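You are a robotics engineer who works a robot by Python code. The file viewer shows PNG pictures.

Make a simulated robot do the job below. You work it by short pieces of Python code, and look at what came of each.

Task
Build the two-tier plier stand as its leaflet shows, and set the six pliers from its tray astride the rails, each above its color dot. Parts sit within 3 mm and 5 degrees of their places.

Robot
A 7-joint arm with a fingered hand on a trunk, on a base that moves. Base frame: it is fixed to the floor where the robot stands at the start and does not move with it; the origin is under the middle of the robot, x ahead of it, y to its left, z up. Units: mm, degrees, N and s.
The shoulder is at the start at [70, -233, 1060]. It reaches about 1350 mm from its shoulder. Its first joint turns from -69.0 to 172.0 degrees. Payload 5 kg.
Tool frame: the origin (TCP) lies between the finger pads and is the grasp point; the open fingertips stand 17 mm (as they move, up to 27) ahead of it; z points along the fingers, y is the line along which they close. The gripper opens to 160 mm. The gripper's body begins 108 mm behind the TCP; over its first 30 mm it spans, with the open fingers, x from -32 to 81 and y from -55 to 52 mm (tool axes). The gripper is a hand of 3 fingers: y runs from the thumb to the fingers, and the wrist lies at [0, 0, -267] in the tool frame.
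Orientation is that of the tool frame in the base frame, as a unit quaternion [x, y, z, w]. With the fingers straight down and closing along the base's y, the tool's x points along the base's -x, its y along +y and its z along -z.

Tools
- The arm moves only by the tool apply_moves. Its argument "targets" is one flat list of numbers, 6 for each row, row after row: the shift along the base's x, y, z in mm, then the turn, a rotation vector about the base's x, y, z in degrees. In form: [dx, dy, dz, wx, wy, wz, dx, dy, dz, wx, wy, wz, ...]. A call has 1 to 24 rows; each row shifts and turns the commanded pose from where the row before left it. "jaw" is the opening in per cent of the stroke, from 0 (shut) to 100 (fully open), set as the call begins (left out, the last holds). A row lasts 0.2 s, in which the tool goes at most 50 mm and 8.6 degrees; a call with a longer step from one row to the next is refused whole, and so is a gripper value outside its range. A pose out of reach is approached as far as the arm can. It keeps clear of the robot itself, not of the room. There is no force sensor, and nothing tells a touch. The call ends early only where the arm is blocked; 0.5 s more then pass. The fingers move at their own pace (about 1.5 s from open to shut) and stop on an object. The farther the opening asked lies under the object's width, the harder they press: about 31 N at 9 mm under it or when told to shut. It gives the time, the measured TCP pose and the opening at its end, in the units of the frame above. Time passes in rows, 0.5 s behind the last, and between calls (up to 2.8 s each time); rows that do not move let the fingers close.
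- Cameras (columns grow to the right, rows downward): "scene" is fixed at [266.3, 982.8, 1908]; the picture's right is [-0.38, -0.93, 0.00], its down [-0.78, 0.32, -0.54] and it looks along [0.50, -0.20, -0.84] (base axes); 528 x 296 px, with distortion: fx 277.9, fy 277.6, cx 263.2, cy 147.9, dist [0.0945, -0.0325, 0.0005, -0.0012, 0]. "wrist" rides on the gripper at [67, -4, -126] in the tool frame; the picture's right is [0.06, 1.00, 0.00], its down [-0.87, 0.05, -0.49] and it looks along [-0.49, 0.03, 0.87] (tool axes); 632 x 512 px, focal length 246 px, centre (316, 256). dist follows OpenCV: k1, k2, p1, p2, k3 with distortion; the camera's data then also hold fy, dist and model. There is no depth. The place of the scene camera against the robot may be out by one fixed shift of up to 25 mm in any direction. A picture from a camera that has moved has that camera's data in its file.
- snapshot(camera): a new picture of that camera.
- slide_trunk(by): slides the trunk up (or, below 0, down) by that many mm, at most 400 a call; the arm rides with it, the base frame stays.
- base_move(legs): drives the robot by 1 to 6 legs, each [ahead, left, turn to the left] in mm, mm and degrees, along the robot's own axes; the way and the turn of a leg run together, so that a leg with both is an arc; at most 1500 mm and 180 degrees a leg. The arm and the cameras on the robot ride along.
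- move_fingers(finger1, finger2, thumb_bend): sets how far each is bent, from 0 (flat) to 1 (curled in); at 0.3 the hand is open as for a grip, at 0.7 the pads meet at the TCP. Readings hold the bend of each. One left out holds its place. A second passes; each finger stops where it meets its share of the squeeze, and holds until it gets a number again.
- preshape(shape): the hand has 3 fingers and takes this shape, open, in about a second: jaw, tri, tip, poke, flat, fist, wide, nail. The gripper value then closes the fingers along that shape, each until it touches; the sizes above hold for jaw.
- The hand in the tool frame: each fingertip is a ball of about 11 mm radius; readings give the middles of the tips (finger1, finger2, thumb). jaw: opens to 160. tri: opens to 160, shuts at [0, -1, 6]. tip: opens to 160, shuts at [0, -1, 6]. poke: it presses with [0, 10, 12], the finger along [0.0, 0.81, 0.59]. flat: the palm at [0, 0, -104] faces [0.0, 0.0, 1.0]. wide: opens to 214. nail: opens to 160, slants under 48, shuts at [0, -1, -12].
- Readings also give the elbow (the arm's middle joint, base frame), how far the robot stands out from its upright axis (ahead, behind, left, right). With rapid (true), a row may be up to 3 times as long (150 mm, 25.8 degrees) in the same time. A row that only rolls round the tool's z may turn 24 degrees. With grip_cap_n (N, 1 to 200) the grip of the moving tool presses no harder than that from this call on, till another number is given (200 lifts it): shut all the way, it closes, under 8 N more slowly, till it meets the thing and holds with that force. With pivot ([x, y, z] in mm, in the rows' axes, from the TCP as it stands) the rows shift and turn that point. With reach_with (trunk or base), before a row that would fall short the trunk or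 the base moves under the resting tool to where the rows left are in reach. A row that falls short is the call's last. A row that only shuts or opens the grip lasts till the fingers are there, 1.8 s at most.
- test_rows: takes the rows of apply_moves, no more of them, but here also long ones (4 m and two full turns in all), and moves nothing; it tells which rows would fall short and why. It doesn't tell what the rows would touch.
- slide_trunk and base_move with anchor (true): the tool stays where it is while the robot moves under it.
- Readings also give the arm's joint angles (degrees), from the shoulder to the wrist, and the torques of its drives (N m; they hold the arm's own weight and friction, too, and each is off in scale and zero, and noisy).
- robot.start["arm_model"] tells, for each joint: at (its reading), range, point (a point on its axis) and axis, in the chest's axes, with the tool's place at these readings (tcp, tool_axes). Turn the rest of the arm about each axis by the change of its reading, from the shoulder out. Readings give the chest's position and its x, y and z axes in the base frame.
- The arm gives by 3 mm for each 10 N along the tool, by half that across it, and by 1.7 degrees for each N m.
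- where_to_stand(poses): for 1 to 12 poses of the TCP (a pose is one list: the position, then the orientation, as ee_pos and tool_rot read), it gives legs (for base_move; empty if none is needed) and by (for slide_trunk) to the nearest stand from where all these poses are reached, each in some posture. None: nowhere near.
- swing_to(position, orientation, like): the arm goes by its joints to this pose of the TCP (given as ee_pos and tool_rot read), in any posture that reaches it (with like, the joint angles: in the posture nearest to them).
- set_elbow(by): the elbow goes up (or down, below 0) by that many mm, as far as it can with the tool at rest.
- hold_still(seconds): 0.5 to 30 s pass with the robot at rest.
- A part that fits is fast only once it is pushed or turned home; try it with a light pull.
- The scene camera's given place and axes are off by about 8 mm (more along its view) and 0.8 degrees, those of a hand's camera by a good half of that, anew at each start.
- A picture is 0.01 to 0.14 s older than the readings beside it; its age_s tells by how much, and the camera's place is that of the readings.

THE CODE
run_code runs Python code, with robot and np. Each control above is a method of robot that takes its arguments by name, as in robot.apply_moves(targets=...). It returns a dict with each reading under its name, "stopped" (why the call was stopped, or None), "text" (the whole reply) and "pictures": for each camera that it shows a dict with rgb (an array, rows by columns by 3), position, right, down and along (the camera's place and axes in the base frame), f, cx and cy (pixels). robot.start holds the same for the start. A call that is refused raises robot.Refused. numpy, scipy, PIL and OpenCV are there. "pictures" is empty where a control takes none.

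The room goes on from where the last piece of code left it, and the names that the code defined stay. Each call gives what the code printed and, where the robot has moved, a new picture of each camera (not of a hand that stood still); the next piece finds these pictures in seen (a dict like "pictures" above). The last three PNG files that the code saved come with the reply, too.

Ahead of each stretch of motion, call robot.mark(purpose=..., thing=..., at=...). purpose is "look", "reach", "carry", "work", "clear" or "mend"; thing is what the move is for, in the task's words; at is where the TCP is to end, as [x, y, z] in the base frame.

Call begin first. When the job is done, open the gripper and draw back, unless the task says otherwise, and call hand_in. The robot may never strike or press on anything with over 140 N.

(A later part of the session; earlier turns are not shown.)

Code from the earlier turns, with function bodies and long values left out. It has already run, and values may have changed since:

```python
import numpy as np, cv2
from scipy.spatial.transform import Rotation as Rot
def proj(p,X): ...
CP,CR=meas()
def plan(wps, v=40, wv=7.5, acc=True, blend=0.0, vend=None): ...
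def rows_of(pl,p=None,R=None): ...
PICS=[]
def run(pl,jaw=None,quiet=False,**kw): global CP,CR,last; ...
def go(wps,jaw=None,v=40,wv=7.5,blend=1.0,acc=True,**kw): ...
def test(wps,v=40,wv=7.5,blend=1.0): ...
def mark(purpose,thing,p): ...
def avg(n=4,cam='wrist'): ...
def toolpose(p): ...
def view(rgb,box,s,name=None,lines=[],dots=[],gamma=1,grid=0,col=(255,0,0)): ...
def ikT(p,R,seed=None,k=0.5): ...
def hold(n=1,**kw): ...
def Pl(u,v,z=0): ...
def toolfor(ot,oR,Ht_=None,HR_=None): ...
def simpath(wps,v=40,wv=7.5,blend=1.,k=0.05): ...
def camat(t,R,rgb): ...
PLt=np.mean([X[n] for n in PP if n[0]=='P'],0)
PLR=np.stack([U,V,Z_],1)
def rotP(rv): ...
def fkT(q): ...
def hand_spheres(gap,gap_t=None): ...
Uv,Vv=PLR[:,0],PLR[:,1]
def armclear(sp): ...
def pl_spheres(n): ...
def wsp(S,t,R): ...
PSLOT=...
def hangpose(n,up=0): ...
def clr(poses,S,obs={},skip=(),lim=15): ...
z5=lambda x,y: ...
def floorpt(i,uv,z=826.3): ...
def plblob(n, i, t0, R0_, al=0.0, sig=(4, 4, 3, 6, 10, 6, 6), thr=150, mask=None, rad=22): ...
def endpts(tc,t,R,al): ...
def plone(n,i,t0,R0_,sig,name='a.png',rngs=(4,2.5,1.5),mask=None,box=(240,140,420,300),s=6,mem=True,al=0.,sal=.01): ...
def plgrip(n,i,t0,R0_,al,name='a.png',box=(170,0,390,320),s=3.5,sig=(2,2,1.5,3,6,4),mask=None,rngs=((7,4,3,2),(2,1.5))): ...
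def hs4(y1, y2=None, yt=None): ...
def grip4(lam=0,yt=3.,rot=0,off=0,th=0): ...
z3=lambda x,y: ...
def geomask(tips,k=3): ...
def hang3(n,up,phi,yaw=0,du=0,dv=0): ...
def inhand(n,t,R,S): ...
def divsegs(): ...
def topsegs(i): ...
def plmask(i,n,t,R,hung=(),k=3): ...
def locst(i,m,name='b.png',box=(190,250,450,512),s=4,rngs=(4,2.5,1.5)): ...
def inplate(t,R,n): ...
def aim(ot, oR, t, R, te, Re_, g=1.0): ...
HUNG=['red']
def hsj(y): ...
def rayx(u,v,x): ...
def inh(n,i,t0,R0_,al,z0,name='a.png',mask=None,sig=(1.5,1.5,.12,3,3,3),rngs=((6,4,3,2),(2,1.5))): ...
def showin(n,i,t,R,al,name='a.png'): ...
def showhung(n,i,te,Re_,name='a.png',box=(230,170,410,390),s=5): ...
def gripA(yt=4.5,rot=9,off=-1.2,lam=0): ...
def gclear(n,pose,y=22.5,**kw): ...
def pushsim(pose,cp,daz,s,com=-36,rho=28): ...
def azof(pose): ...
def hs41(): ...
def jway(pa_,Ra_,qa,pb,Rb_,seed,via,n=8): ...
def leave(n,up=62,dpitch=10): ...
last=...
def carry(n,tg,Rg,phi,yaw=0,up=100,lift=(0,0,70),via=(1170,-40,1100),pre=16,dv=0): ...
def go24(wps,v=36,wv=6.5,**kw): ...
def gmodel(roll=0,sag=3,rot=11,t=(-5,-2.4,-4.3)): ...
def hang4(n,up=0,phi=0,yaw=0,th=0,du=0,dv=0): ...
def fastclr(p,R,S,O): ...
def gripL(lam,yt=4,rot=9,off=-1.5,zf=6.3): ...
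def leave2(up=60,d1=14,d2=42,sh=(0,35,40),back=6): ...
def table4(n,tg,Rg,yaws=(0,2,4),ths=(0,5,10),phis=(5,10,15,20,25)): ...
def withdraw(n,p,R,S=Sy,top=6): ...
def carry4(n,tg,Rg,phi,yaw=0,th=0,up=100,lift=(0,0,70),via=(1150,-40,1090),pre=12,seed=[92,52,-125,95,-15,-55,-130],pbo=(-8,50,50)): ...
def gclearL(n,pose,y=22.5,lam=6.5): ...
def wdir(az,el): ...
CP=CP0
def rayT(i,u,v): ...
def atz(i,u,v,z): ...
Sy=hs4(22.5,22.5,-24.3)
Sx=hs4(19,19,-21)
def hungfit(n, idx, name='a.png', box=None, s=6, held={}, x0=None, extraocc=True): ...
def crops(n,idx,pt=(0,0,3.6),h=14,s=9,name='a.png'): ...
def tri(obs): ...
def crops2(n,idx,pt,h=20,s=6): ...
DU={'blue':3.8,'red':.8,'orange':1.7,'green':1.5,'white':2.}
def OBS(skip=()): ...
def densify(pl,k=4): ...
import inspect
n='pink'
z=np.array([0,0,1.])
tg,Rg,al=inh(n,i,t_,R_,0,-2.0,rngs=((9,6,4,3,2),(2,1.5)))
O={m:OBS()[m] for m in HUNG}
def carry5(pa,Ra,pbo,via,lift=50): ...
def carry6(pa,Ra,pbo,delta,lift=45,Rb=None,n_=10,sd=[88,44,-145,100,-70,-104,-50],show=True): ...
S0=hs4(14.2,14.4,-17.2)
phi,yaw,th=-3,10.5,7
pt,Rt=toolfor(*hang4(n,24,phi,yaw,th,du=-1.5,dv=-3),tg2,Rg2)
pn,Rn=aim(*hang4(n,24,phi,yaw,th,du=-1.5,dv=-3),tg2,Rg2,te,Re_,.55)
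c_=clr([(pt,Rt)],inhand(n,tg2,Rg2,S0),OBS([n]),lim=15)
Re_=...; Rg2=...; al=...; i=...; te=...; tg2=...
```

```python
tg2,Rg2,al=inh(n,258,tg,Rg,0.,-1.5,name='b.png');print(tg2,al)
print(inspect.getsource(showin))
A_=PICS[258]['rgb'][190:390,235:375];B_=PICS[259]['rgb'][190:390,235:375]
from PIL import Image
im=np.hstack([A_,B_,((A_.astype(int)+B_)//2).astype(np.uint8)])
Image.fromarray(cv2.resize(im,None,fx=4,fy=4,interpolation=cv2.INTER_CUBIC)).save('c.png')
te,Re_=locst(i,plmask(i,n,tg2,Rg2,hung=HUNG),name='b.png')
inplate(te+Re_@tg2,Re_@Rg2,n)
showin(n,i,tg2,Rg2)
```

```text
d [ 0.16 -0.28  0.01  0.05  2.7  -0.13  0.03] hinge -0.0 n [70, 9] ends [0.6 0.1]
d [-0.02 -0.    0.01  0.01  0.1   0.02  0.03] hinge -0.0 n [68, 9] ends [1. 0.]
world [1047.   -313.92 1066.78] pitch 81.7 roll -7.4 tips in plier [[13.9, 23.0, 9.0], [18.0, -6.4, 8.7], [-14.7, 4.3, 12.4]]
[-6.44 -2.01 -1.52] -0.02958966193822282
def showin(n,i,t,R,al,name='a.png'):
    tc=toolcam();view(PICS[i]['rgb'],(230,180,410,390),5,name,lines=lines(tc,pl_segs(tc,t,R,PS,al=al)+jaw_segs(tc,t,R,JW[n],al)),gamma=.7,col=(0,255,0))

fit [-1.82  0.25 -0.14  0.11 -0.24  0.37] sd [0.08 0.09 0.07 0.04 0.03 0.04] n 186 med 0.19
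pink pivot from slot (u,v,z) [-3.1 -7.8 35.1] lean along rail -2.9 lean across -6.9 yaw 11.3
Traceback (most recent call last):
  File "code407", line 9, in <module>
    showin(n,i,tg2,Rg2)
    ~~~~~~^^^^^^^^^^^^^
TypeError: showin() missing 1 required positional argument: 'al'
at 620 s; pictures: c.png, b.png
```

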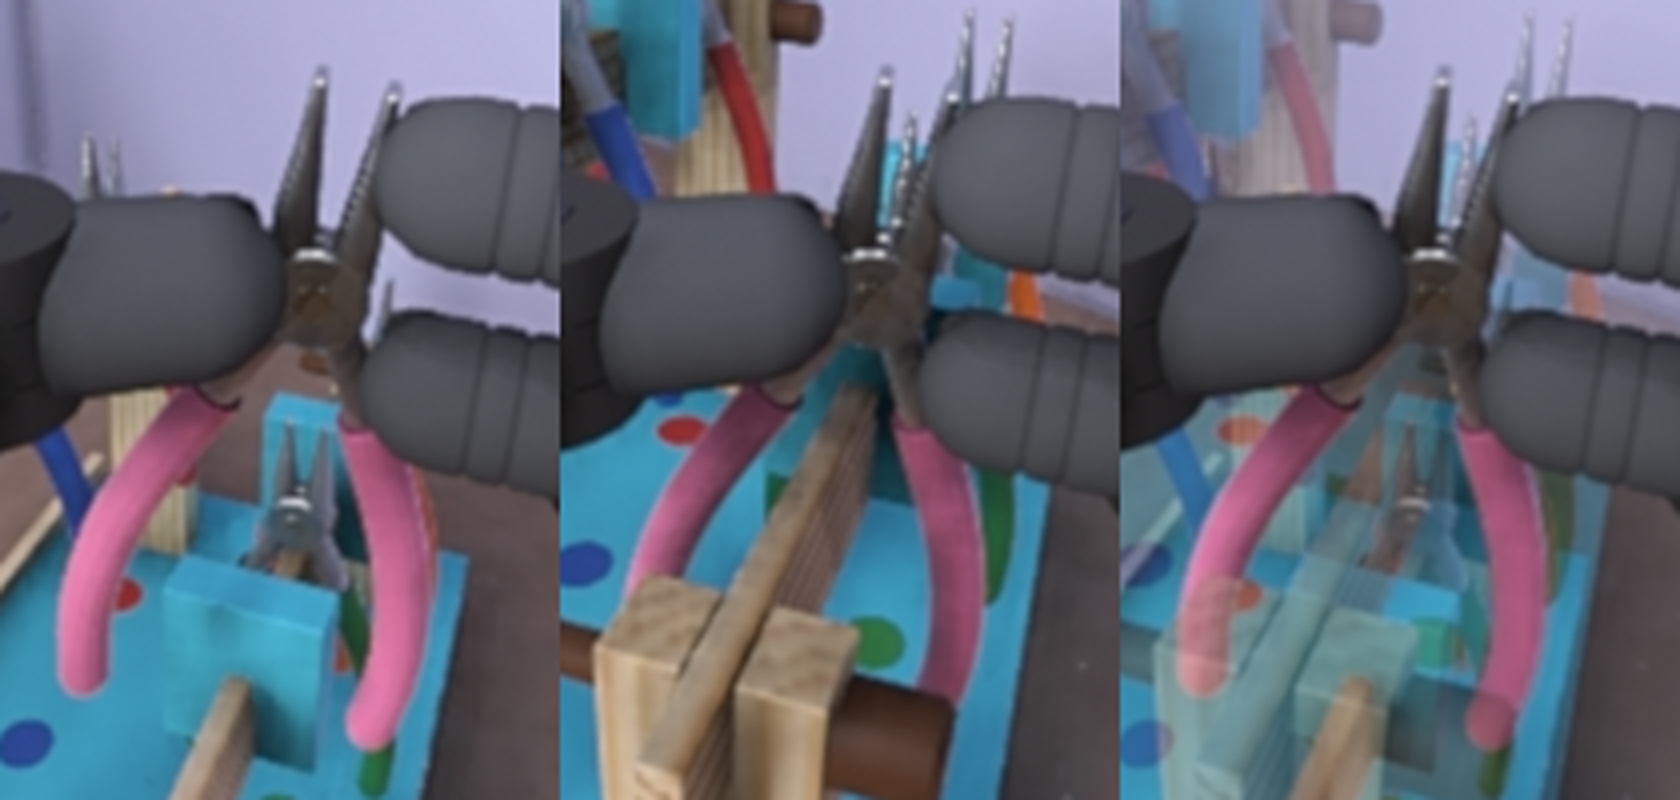

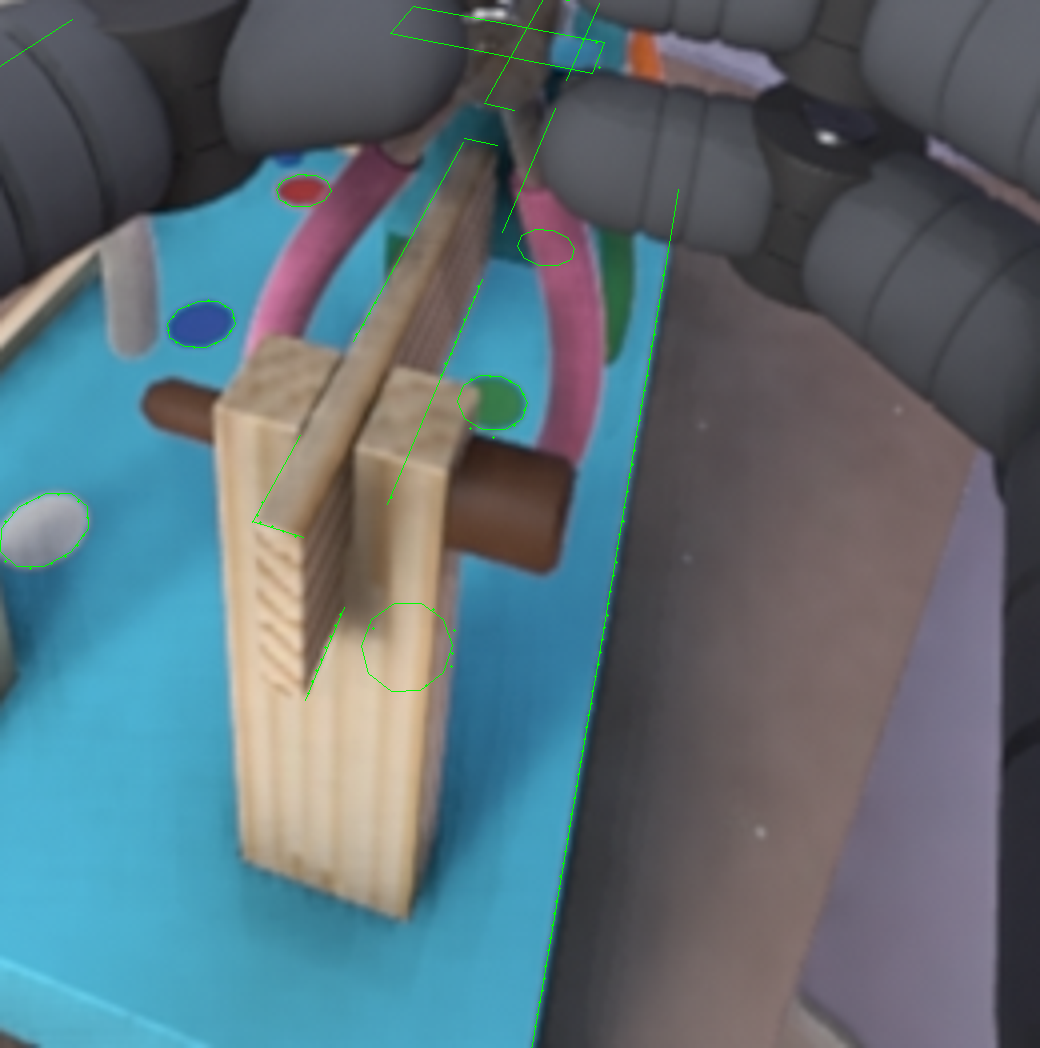

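```python
goal=hang4(n,.7,phi,yaw,th,du=-1.3,dv=-.3)
pt,Rt=toolfor(*goal,tg2,Rg2)
print(clr([(te+(pt-te)*f,Rt) for f in np.linspace(0,1,12)],inhand(n,tg2,Rg2,S0),OBS([n]),lim=8))
pn,Rn=aim(*goal,tg2,Rg2,te,Re_,.85)
print(CP,pn,pt)
go([(pn,Rn)],v=6,wv=2)
avg();i=len(PICS)-1
te,Re_=locst(i,plmask(i,n,tg2,Rg2,hung=HUNG))
inplate(te+Re_@tg2,Re_@Rg2,n)
print('target');inplate(*goal,n)
print([fastclr(te,Re_,S_,O) for S_ in (S0,Sx,Sy)])
showin(n,i,tg2,Rg2,al)
```

```text
{'rF': (0.1, 11, [-16, -10, -1]), 'fL': (5.7, 11, [0, -26, -17]), 'pbL': (6.2, 11, [0, -50, -36]), 'pfL': (6.4, 11, [0, -45, -29])}
[1054.83 -308.54  996.43] [1060.47 -307.81  973.35] [1059.43 -309.44  973.92]
t 621.4 pos [1059.4  -310.24  973.5 ] err [-1.07 -2.44  0.15] rot err [-0.12  0.29 -0.04] gap 8.1 q [77.5, 39.2, -141.3, 89.5, -69.1, -106.1, -53.7] stopped None
pic 260
fit [ 0.13 -0.3   0.47 -0.15  0.19  0.29] sd [0.08 0.1  0.06 0.04 0.03 0.04] n 173 med 0.16
pink pivot from slot (u,v,z) [-0.7 -2.4 12.6] lean along rail -3.0 lean across -6.4 yaw 10.8
target
pink pivot from slot (u,v,z) [-2.  -2.  11.9] lean along rail -3.0 lean across -7.0 yaw 10.9
[(np.float64(5.9), 'pbL'), (np.float64(3.8), 'pbL'), (np.float64(2.2), 'pbL')]
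at 622 s; pictures: scene, wrist, b.png, a.png
```

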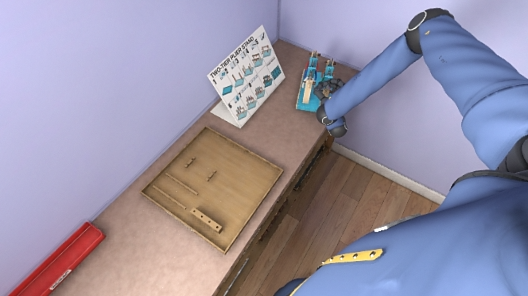

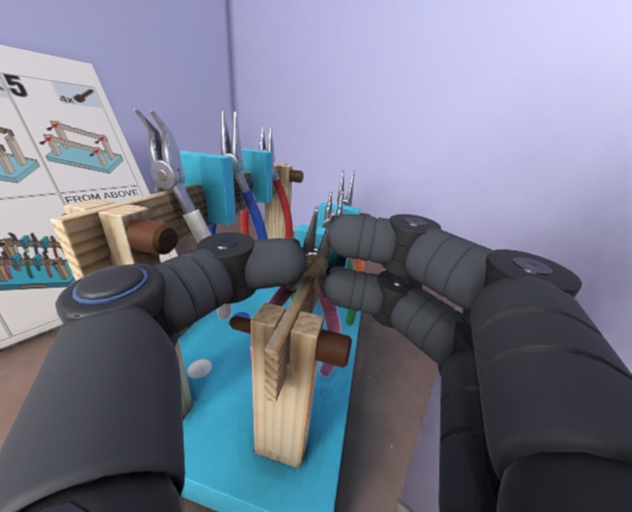

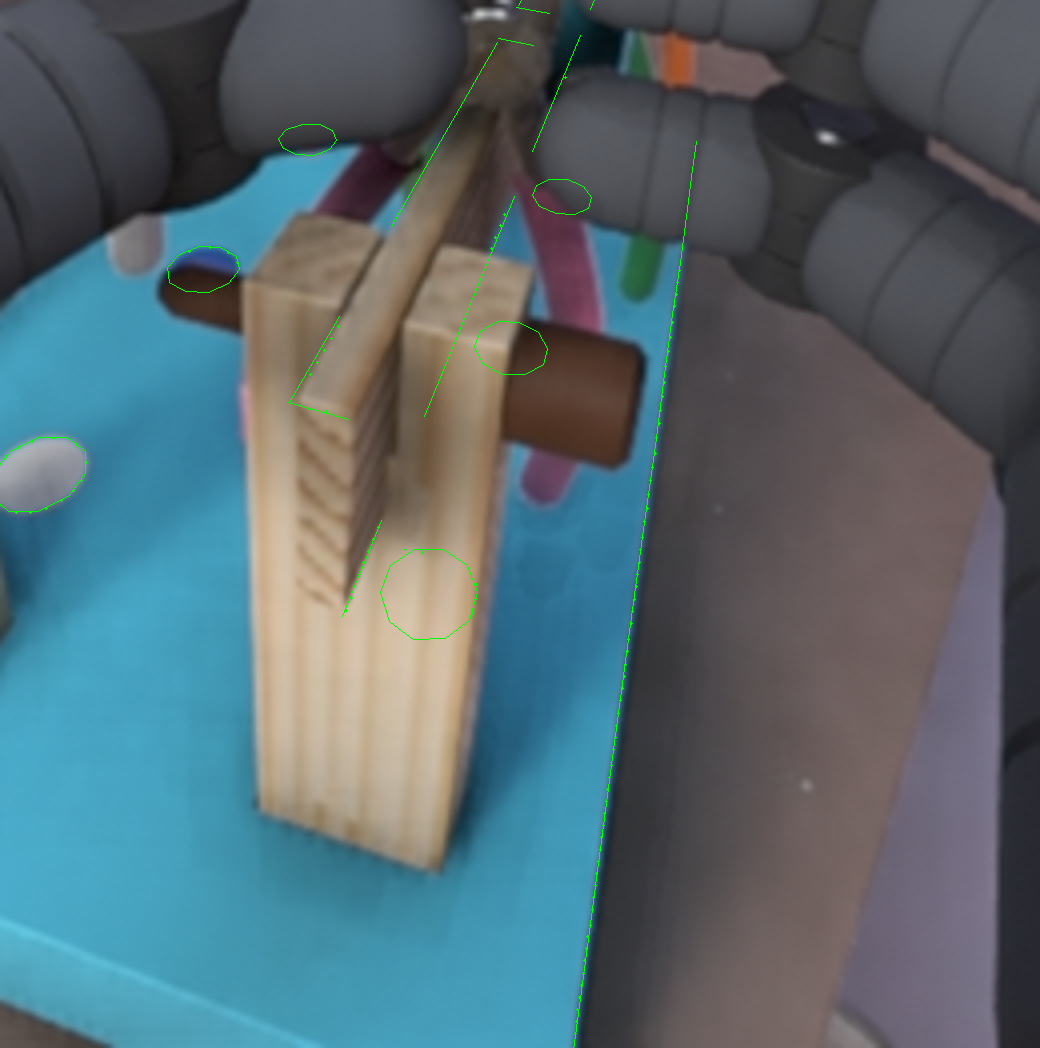

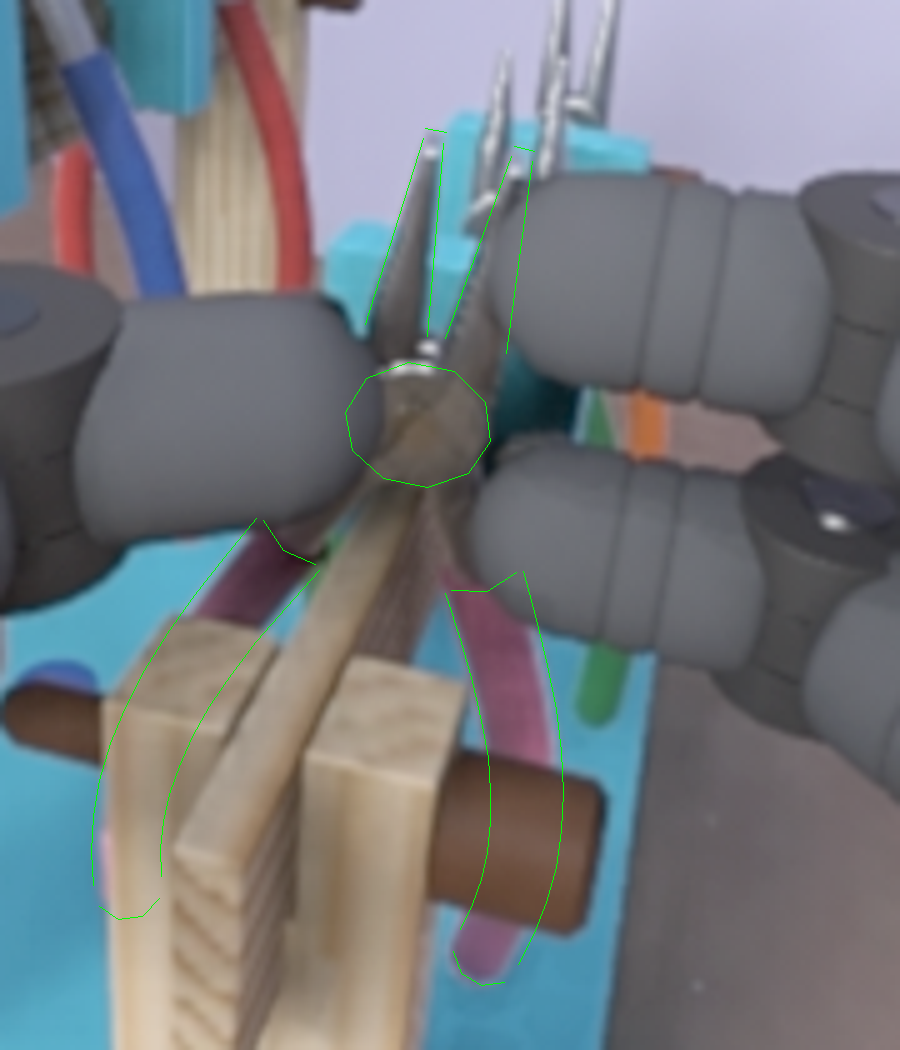

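```python
m=plmask(i,n,tg2,Rg2,hung=HUNG).astype(np.uint8)
def P4(pts): return (np.array(pts)/4+np.array([190,250])).round().astype(np.int32)
cv2.fillPoly(m,[P4([(365,520),(490,520),(490,650),(365,650)])],0)
cv2.fillPoly(m,[P4([(410,240),(660,300),(660,480),(410,440)])],0)
cv2.fillPoly(m,[P4([(150,265),(260,265),(260,340),(150,340)])],0)
te2,Re2=locst(i,m>0,box=(120,100,450,512),s=3,rngs=(5,3,2,1.2))
inplate(te2+Re2@tg2,Re2@Rg2,n)
tt,RR=toolpose(PICS[i]);te3=tt+np.array([-1.82,.25,-.14]);Re3=rotP([0,0,0])@Rot.from_rotvec([.11,-.24,.37],degrees=True).as_matrix()@RR
inplate(te3+Re3@tg2,Re3@Rg2,n)
print([fastclr(te2,Re2,S_,O) for S_ in (S0,Sx,Sy)],[fastclr(te3,Re3,S_,O) for S_ in (S0,Sx,Sy)])
```

```text
fit [ 0.33 -0.7   0.5  -0.06  0.25  0.32] sd [0.1  0.14 0.06 0.04 0.04 0.05] n 149 med 0.15
pink pivot from slot (u,v,z) [-0.3 -2.4 12.6] lean along rail -2.9 lean across -6.3 yaw 10.8
pink pivot from slot (u,v,z) [-1.9 -4.  12. ] lean along rail -2.9 lean across -6.9 yaw 10.8
[(np.float64(5.7), 'pbL'), (np.float64(3.5), 'pbL'), (np.float64(1.9), 'pbL')] [(np.float64(5.4), 'fL'), (np.float64(5.7), 'pbL'), (np.float64(4.2), 'pbL')]
at 622 s; pictures: b.png
```

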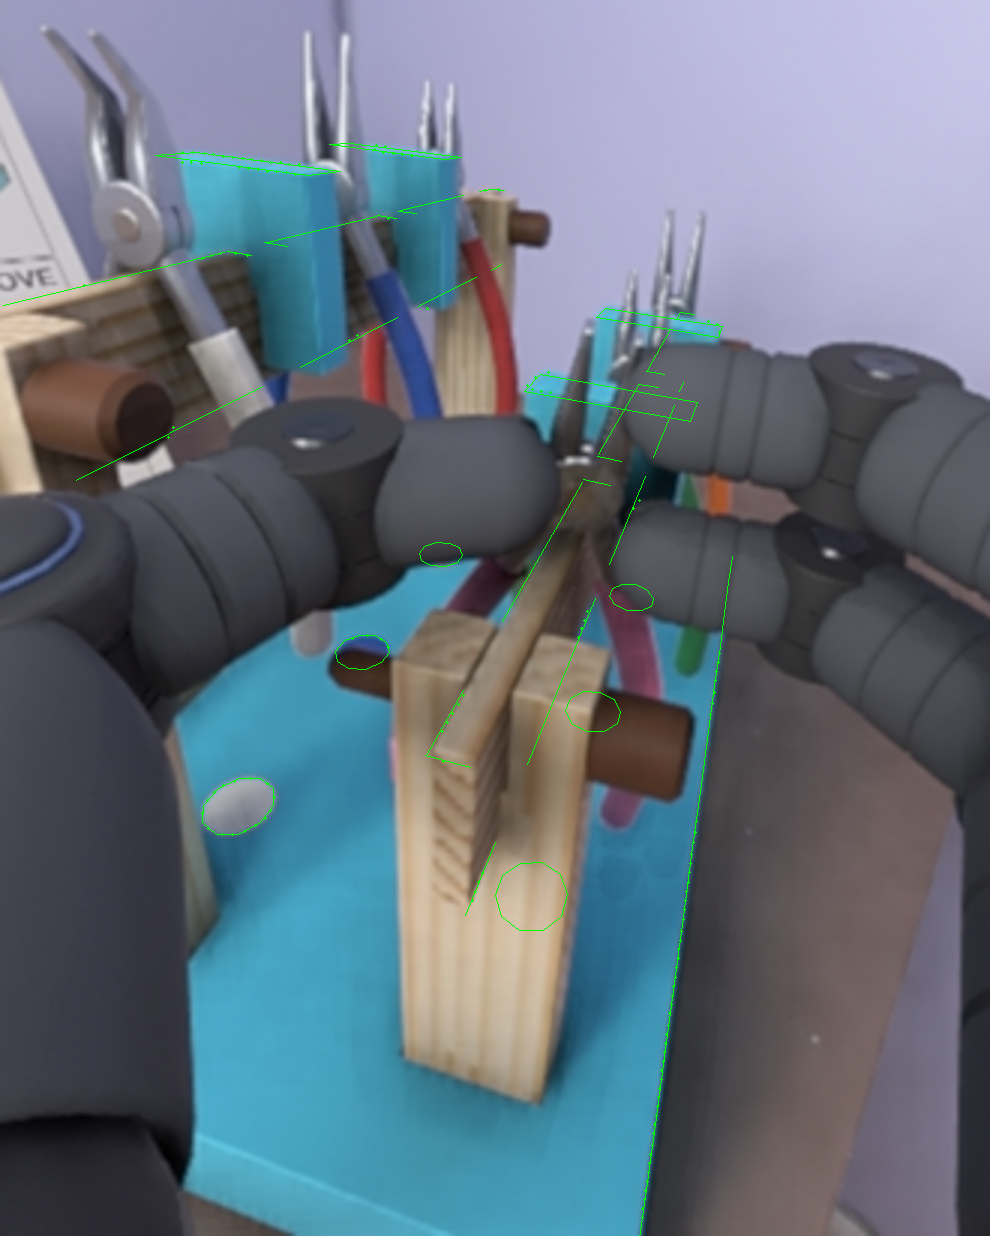

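```python
mark('clear','pink pliers',CP+wdir(25,40)*48)
hold(4,jaw=13)
avg();i=len(PICS)-1;tp=PICS[i]['tips'];print(tp)
Sz=hs4(tp[0,1],tp[1,1],tp[2,1])
te,Re_=te2,Re2
withdraw(n,te2,Re2,S=Sz,top=8)
view(PICS[i]['rgb'],(230,180,410,390),5,'a.png',gamma=.7)
```

```text
t 623.9 pos [1059.26 -310.27  973.8 ] err [-1.21 -2.46  0.45] rot err [-0.12  0.29 -0.04] gap 20.1 q [77.5, 39.3, -141.3, 89.6, -69.2, -106.0, -53.7] stopped None
pic 261
[[ 14.   21.1 -10.7]
 [-14.7  20.9 -10.5]
 [  0.3 -22.3 -12.5]]
(5.7, 6.1, 'pfL', 3.7, 20, 20, 6)
(5.7, 6.0, 'pbL', 3.7, 20, 30, 6)
(5.6, 5.6, 'pbL', 4.2, 10, 30, 6)
(5.6, 5.6, 'pbL', 3.6, 20, 40, 6)
(5.4, 5.4, 'pfL', 4.2, 10, 20, 6)
(5.2, 6.7, 'pbL', 3.2, 30, 20, 6)
(5.2, 6.3, 'pbL', 3.2, 30, 30, 6)
(5.2, 5.2, 'pbL', 4.0, 10, 40, 6)
at 624 s; pictures: scene, wrist, a.png
```

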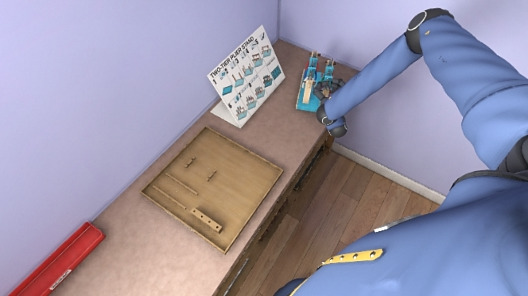

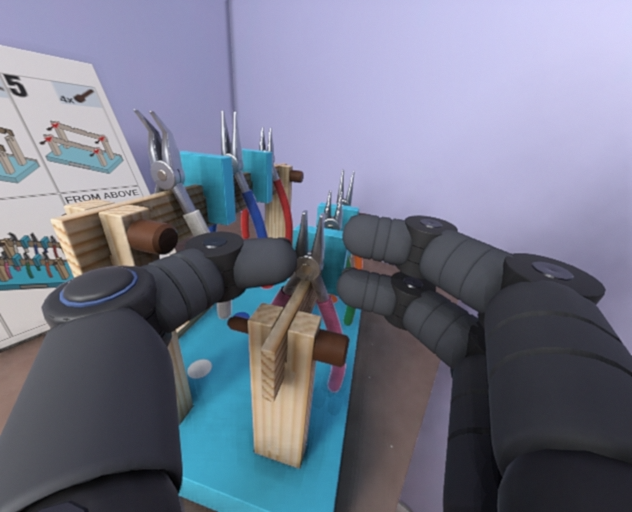

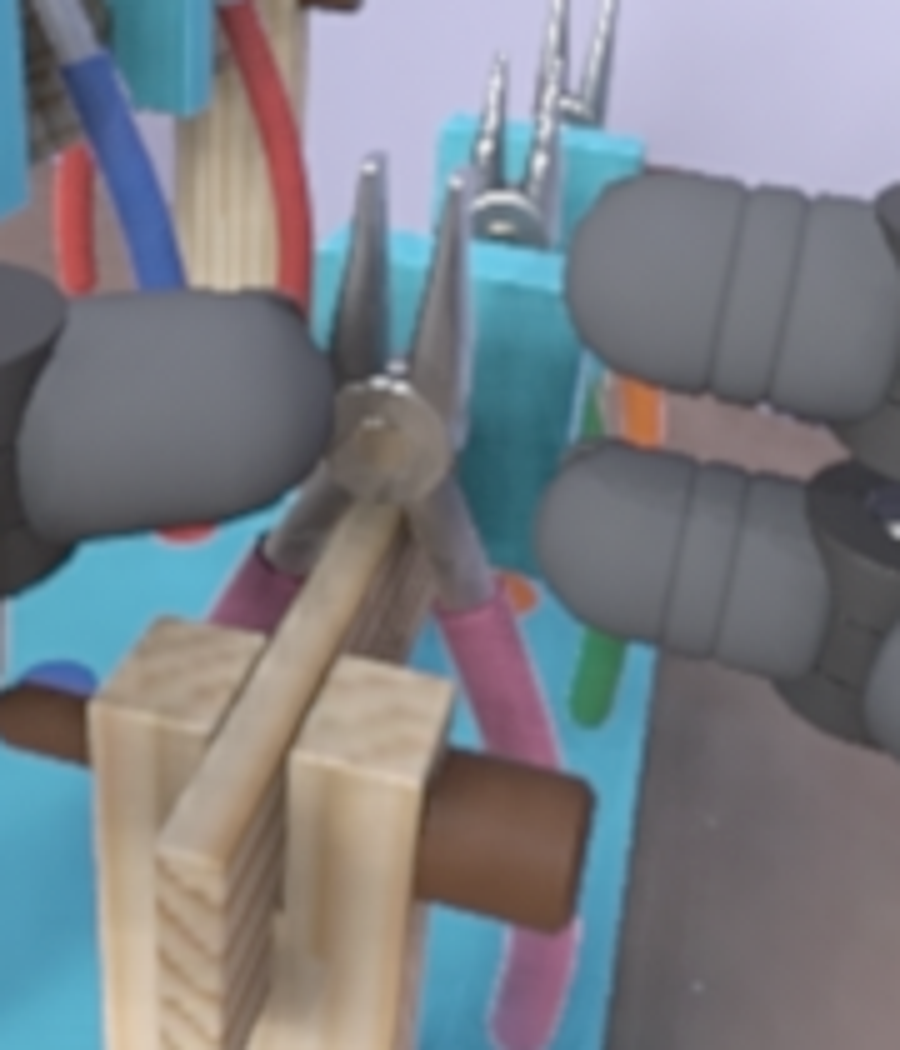

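```python
HUNG.append(n);DU[n]=0.
m=plmask(i,None,None,None,hung=HUNG).astype(np.uint8)
cv2.fillPoly(m,[P4([(365,520),(490,520),(490,650),(365,650)])],0)
cv2.fillPoly(m,[P4([(400,240),(660,300),(660,480),(400,440)])],0)
cv2.fillPoly(m,[P4([(140,265),(260,265),(260,340),(140,340)])],0)
te,Re_=locst(i,m>0,box=(120,100,450,512),s=3,rngs=(5,3,2,1.2))
```

```text
fit [-0.73 -0.83 -0.16  0.03 -0.24  0.36] sd [0.11 0.17 0.06 0.05 0.04 0.05] n 148 med 0.14
at 624 s; pictures: b.png
```

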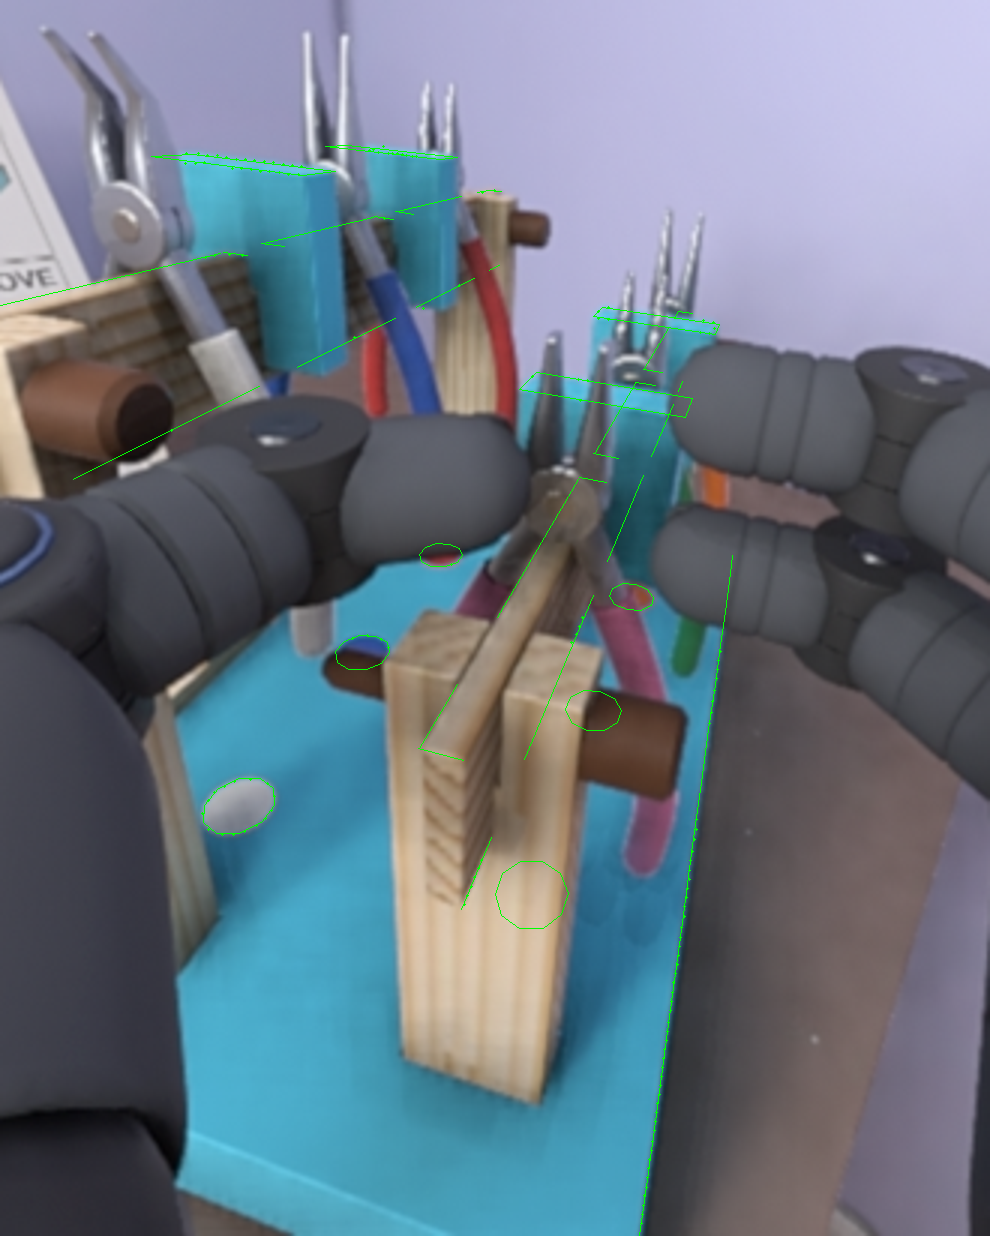

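```python
r_=atz(i,230+378/5-.5,180+442/5-.5,106+8.8);print('rivet',r_,'-> u off',r_[0]+4.1-PSLOT[n][0])
x=hungfit(n,[i]);print(x.round(1))
for az,el,dy in[(20,30,6),(20,35,3),(15,35,0),(20,40,0),(20,40,3),(25,35,0)]:
    d_=wdir(az,el);ps=[(te+d_*s_,rotP([0,0,dy*min(1,s_/25)])@Re_) for s_ in (0,2,4,8,12,17,23,30,40,50,65)]
    me=wsp(pl_spheres(n),*hangpose(n,0))
    print(az,el,dy,clr(ps,Sz,dict(O,pink=me),lim=8),ikT(*ps[-1],None,.1)[0].round())
```

```text
rivet [-69.39 -41.69 114.8 ] -> u off 0.8086837763512449
fit [-1.42 -0.34 -1.41  0.59 -0.85 -0.42  0.39 -0.36] sd [0.76 0.18 0.53 0.21 0.48 0.98 0.41 0.08] n 31 med 0.17
[-1.4 -0.3 -1.4  0.6 -0.8 -0.4  0.4 -0.4]
20 30 6 {'pink': (1.7, 0, [0, -15, 0]), 'pbL': (4.0, 0, [0, -55, -36]), 'fL': (6.8, 0, [0, -31, -17]), 'pfL': (7.4, 0, [0, -40, -21])} [  82.   42. -147.  100.  -66. -113.  -55.]
20 35 3 {'pink': (1.7, 0, [0, -15, 0]), 'pbL': (4.0, 0, [0, -55, -36]), 'fL': (6.8, 0, [0, -31, -17]), 'pfL': (7.4, 0, [0, -40, -21])} [  81.   44. -143.  101.  -64. -112.  -60.]
15 35 0 {'pink': (1.7, 0, [0, -15, 0]), 'pbL': (4.0, 0, [0, -55, -36]), 'fL': (6.8, 0, [0, -31, -17]), 'pfL': (7.4, 0, [0, -40, -21])} [  79.   45. -138.  101.  -62. -112.  -66.]
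20 40 0 {'pink': (1.7, 0, [0, -15, 0]), 'pbL': (4.0, 0, [0, -55, -36]), 'fL': (6.8, 0, [0, -31, -17]), 'pfL': (7.4, 0, [0, -40, -21])} [  80.   45. -139.  101.  -62. -112.  -65.]
20 40 3 {'pink': (1.7, 0, [0, -15, 0]), 'pbL': (4.0, 0, [0, -55, -36]), 'fL': (6.8, 0, [0, -31, -17]), 'pfL': (7.4, 0, [0, -40, -21])} [  82.   44. -143.  101.  -65. -112.  -60.]
25 35 0 {'pink': (1.7, 0, [0, -15, 0]), 'pbL': (4.0, 0, [0, -55, -36]), 'fL': (6.8, 0, [0, -31, -17]), 'pfL': (7.4, 0, [0, -40, -21])} [  79.   46. -139.  101.  -62. -112.  -65.]
at 624 s; pictures: a.png
```

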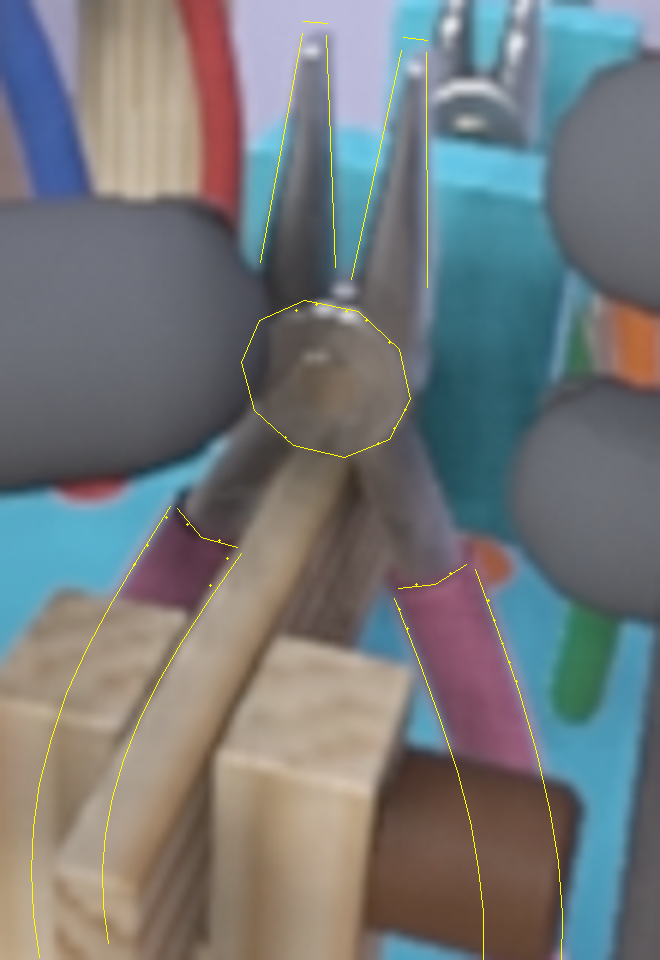

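```python
me=wsp(pl_spheres(n),*hangpose(n,0));O=dict(O,pink=me)
d_=wdir(22,38)
def w1(p,R): return [(p+d_*20,rotP([0,0,1.5])@R),(p+d_*45,rotP([0,2,2])@R),(p+d_*68+z*6,rotP([0,6,1])@R)]
W1=w1(CP,CR);pl1=plan(W1,v=10,wv=2);off=te-CP;dRr=Re_@CR.T
for k_,(p,R) in enumerate(pl1): print(k_,(p-CP).round(),fastclr(p+off,dRr@R,Sz,O))
print(simpath(W1,v=10,wv=2)[::2].round())
# final stand-off pose: camera front-left above the stand
def endpose(u,v,zz,phi_,yaw_):
    Rr=rotP([0,0,yaw_])@rotP([0,phi_,0])@toolfor(*hang4(n,0,0,0,0),tg2,Rg2)[1]
    return Pl(u,v,zz),Rr
for cand in [(-110,-70,300,40,0),(-100,-80,310,45,-5),(-80,-90,310,50,0),(-70,-110,300,55,10),(-60,-100,310,60,0)]:
    p_,Rr=endpose(*cand);q_,e_,_=ikT(p_,Rr,[88,46,-135,105,-60,-80,-70],.3)
    c_=camat(p_,Rr,PICS[-1]['rgb'])
    print(cand,p_.round(),q_.round(),round(e_,1),[proj(c_,hangpose(m_)[0][None])[0].round().tolist() for m_ in HUNG])
```

```text
0 [-2.  2.  2.] (np.float64(3.2), 'pink')
1 [-6.  7.  7.] (np.float64(7.5), 'pink')
2 [-11.  12.  13.] (np.float64(11.4), 'pfL')
3 [-17.  18.  19.] (np.float64(16.7), 'pfL')
4 [-22.  24.  25.] (np.float64(23.4), 'pfL')
5 [-27.  29.  32.] (np.float64(30.7), 'pfL')
6 [-31.  34.  39.] (np.float64(39.0), 'pfL')
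7 [-35.  38.  45.] (np.float64(46.0), 'pfL')
8 [-36.  39.  48.] (np.float64(49.2), 'pfL')
[[  78.   39. -142.   90.  -68. -106.  -54.    0.]
 [  79.   41. -142.   93.  -67. -108.  -55.    0.]
 [  81.   42. -143.   98.  -67. -108.  -57.    0.]
 [  83.   44. -142.  102.  -66. -107.  -59.    0.]
 [  84.   45. -142.  105.  -66. -106.  -61.    0.]]
(-110, -70, 300, 40, 0) [1021. -277. 1149.] [ 101.   64. -119.  118.  -72.  -53.  -92.] 0.0 [[246.0, 148.0], [231.0, 190.0], [214.0, 239.0], [306.0, 179.0], [298.0, 218.0], [287.0, 263.0]]
(-100, -80, 310, 45, -5) [1015. -290. 1159.] [ 107.   62. -123.  115.  -75.  -44.  -87.] 0.0 [[225.0, 147.0], [215.0, 193.0], [204.0, 245.0], [291.0, 172.0], [285.0, 214.0], [278.0, 260.0]]
(-80, -90, 310, 50, 0) [1013. -313. 1159.] [ 104.   68. -116.  113.  -69.  -39. -104.] 0.0 [[226.0, 137.0], [212.0, 187.0], [198.0, 240.0], [293.0, 167.0], [284.0, 211.0], [273.0, 259.0]]
(-70, -110, 300, 55, 10) [ 998. -329. 1149.] [ 101.   75. -112.  111.  -61.  -31. -124.] 0.0 [[231.0, 105.0], [208.0, 156.0], [185.0, 209.0], [299.0, 148.0], [280.0, 194.0], [261.0, 241.0]]
(-60, -100, 310, 60, 0) [1011. -335. 1159.] [ 106.   69. -116.  106.  -69.  -25. -110.] 0.0 [[212.0, 118.0], [201.0, 175.0], [190.0, 232.0], [287.0, 148.0], [278.0, 197.0], [268.0, 247.0]]
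at 624 s; pictures: none, as the robot has not moved
```

```python
pe_,Re4=endpose(-60,-90,305,55,5)
test(W1+[(pe_,Re4)])
mark('clear','pink pliers',pe_)
go(W1,v=10,wv=2)
avg();i=len(PICS)-1
```

```text
11 would fall short: row 4, 5, 6, 7, 8, 9, 10, 11 (row 4: joint 3, 5 at its end (1 is at the shoulder); short by 5.0 mm and 2.0 degrees; another posture of the arm reaches the last pose; with reach_with the robot looks for a place from which the rows are in reach)
fingertips at the last pose, as now bent (base frame): [[1026.0, 283.0, 1174.0], [1003.0, 291.0, 1157.0], [1029.0, 328.0, 1166.0]]
t 626.1 pos [1022.67 -270.33 1022.8 ] err [-1.5  -1.94  1.58] rot err [-0.13 -0.07 -0.06] gap 20.1 q [82.0, 47.0, -138.1, 104.4, -71.0, -107.3, -58.1] stopped None
pic 262
at 626 s; pictures: scene, wrist
```

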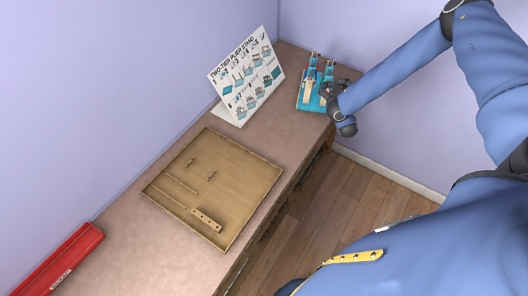

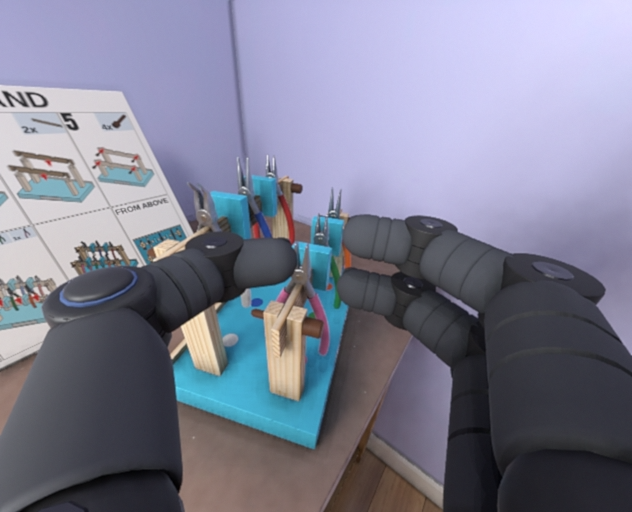

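```python
qa=np.array(last['joint angles'])
def upath(cand,delta):
    pe_,Re4=endpose(*cand);qb,e,_=ikT(pe_,Re4,[100,66,-116,108,-66,-35,-105],.3);qc=(qa+qb)/2+2*np.array(delta,float);w=[]
    a_=fkT(qa)[0];b_=fkT(qb)[0]
    for f in np.linspace(0,1,9)[1:]:
        q=(1-f)**2*qa+2*f*(1-f)*qc+f*f*qb;p,R,_=fkT(q);w.append((p+(CP-a_)*(1-f)+(pe_-b_)*f,R))
    w[-1]=(pe_,Re4);print(qb.round(),[((p-PLt)@PLR).round().tolist() for p,_ in w])
    armclear(simpath(w,v=25,wv=6));pl=plan(w,v=25,wv=6)
    print(len(pl),'wide',clr(pl,hand_spheres(160),OBS(),lim=40),'narrow',clr(pl,Sz,OBS(),lim=40));test(w,v=25,wv=6);return w
W2=upath((-60,-85,305,55,-3),[0,0,0,2,4,0,-4])
```

```text
[ 101.   67. -112.  107.  -71.  -33. -104.] [[-96.0, -75.0, 180.0], [-81.0, -82.0, 188.0], [-70.0, -85.0, 197.0], [-63.0, -85.0, 210.0], [-58.0, -84.0, 227.0], [-56.0, -82.0, 249.0], [-57.0, -82.0, 275.0], [-60.0, -85.0, 305.0]]
arm min l [-259. -192. -195. -223.] min z [1447. 1120. 1043. 1039.] margin 9.0 end [ 111.   64. -126.  108.  -66.  -30. -102.    0.]
12 wide {'white': (16.8, 3, [0, -92, 4]), 'bL': (22.6, 1, [0, -92, 4]), 'rB': (23.4, 0, [0, -92, 4]), 'pbL': (24.5, 1, [0, -92, 4]), 'DBL': (33.3, 4, [0, -92, 4])} narrow {}
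12 every row is in reach
fingertips at the last pose, as now bent (base frame): [[1026.0, 287.0, 1173.0], [1004.0, 299.0, 1157.0], [1035.0, 331.0, 1166.0]]
at 626 s; pictures: scene, wrist
```

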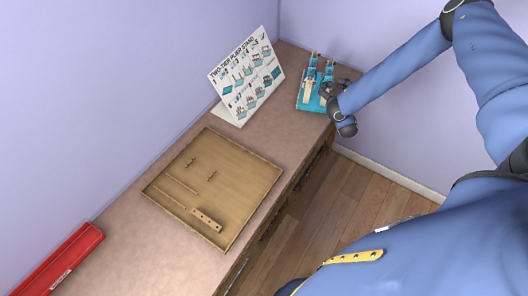

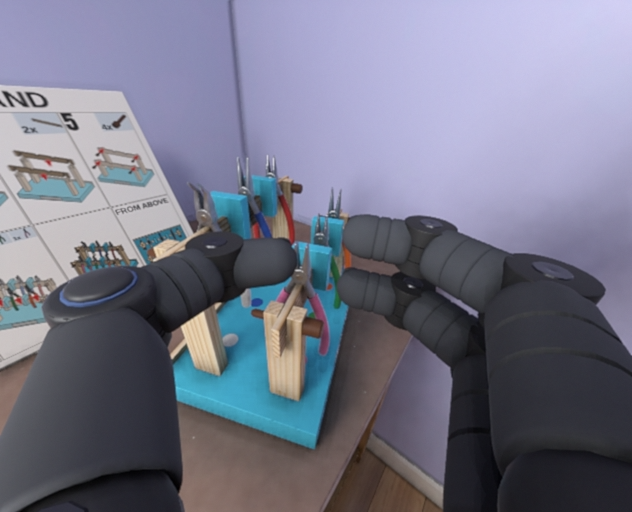

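```python
W3=[(p+(z*28-Uv*14)*4*f*(1-f),R) for (p,R),f in zip(W2,np.linspace(0,1,9)[1:])]
pl=plan(W3,v=25,wv=6);c_=clr(pl,hand_spheres(160),OBS(),lim=60);print(c_)
rr=robot.test_rows(targets=[float(x) for x in np.concatenate(rows_of(pl))]);print(rr['text'])
if 'every row is in reach' in rr['text'] and (not c_ or min(v_[0] for v_ in c_.values())>18):
    mark('clear','plier stand',W3[-1][0])
    run(pl,jaw=100)
    avg();i=len(PICS)-1
```

```text
{'rB': (26.7, 0, [0, -92, 4]), 'white': (28.9, 3, [0, -92, 4]), 'bL': (29.5, 0, [0, -92, 4]), 'pbL': (31.8, 0, [0, -92, 4]), 'DBL': (59.3, 3, [0, -92, 4])}
every row is in reach
fingertips at the last pose, as now bent (base frame): [[1026.0, 287.0, 1173.0], [1004.0, 299.0, 1157.0], [1035.0, 331.0, 1166.0]]
t 629.0 pos [1024.82 -332.19 1155.3 ] err [ 0.06 -2.72  0.81] rot err [-0.21  0.24 -0.05] gap 159.5 q [91.5, 68.1, -97.9, 107.1, -76.6, -35.0, -104.7] stopped None
pic 263
at 629 s; pictures: scene, wrist
```

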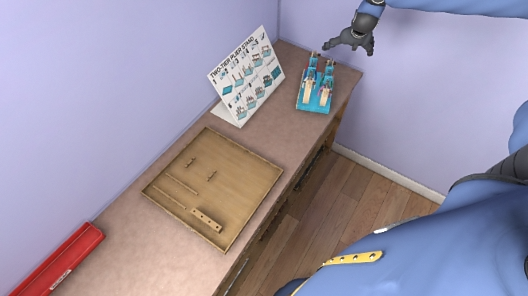

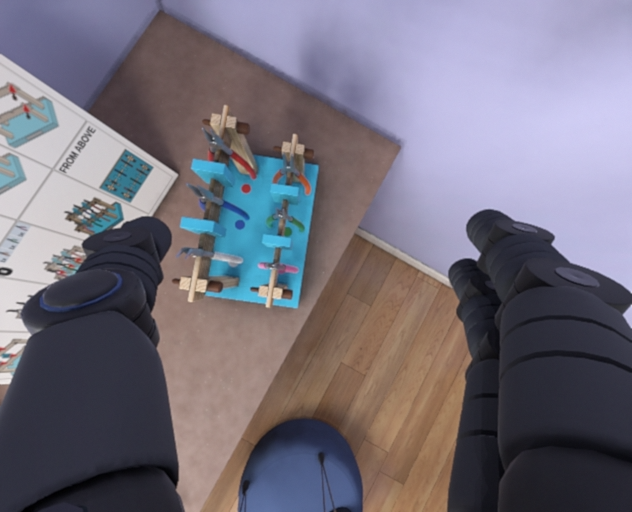

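```python
view(PICS[263]['rgb'],(160,90,340,320),6,'c.png',gamma=.85)
for j,bx,s_ in((262,(150,140,400,460),3),(263,(160,90,340,320),6)):
    m=plmask(j,None,None,None,hung=HUNG)
    locst(j,m,name='b.png',box=bx,s=s_,rngs=(5,3,2,1.2))
res={}
for m_ in HUNG:
    x=hungfit(m_,[263],name=None);res[m_]=x;print(m_,'du,dv,dz,lean across,lean along,yaw',x[:6].round(1))
```

```text
fit [-1.87 -1.25 -1.45  0.23 -0.27  0.49] sd [0.25 0.38 0.15 0.09 0.07 0.08] n 117 med 0.26
fit [-1.52 -0.51 -0.01 -0.05 -0.3   0.15] sd [0.29 0.26 0.25 0.07 0.06 0.04] n 244 med 0.13
fit [-0.39 -0.16 -0.23  0.77  0.15  1.52  0.68 -0.45] sd [0.39 0.45 0.67 1.88 0.99 1.68 1.42 0.14] n 15 med 0.26
red du,dv,dz,lean across,lean along,yaw [-0.4 -0.2 -0.2  0.8  0.2  1.5]
fit [ 1.69 -0.36 -0.29 -0.38 -0.09 -1.14  0.39 -0.09] sd [0.29 0.38 0.65 2.42 0.99 1.4  1.38 0.13] n 15 med 0.1
blue du,dv,dz,lean across,lean along,yaw [ 1.7 -0.4 -0.3 -0.4 -0.1 -1.1]
fit [ 1.99 -0.07  0.02  0.45 -0.98  0.59 -0.33  0.37] sd [0.24 0.34 0.63 2.28 0.47 1.09 1.31 0.15] n 17 med 0.32
white du,dv,dz,lean across,lean along,yaw [ 2.  -0.1  0.   0.4 -1.   0.6]
fit [ 1.08  0.    0.03  0.53  1.27 -0.33  0.07 -0.07] sd [0.85 0.49 0.7  2.77 2.16 3.7  1.49 0.2 ] n 4 med 0.1
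orange du,dv,dz,lean across,lean along,yaw [ 1.1  0.   0.   0.5  1.3 -0.3]
fit [ 3.12  0.07  0.07  0.46  0.91  1.4  -0.13  0.03] sd [0.69 0.5  0.7  2.99 2.07 3.64 1.5  0.2 ] n 4 med 0.62
green du,dv,dz,lean across,lean along,yaw [3.1 0.1 0.1 0.5 0.9 1.4]
fit [ 1.86  0.29  0.13 -0.85 -1.79  4.65 -1.64  0.  ] sd [0. 0. 0. 0. 0. 0. 0. 0.] n 6 med 0.1
pink du,dv,dz,lean across,lean along,yaw [ 1.9  0.3  0.1 -0.9 -1.8  4.6]
at 629 s; pictures: c.png, b.png
```

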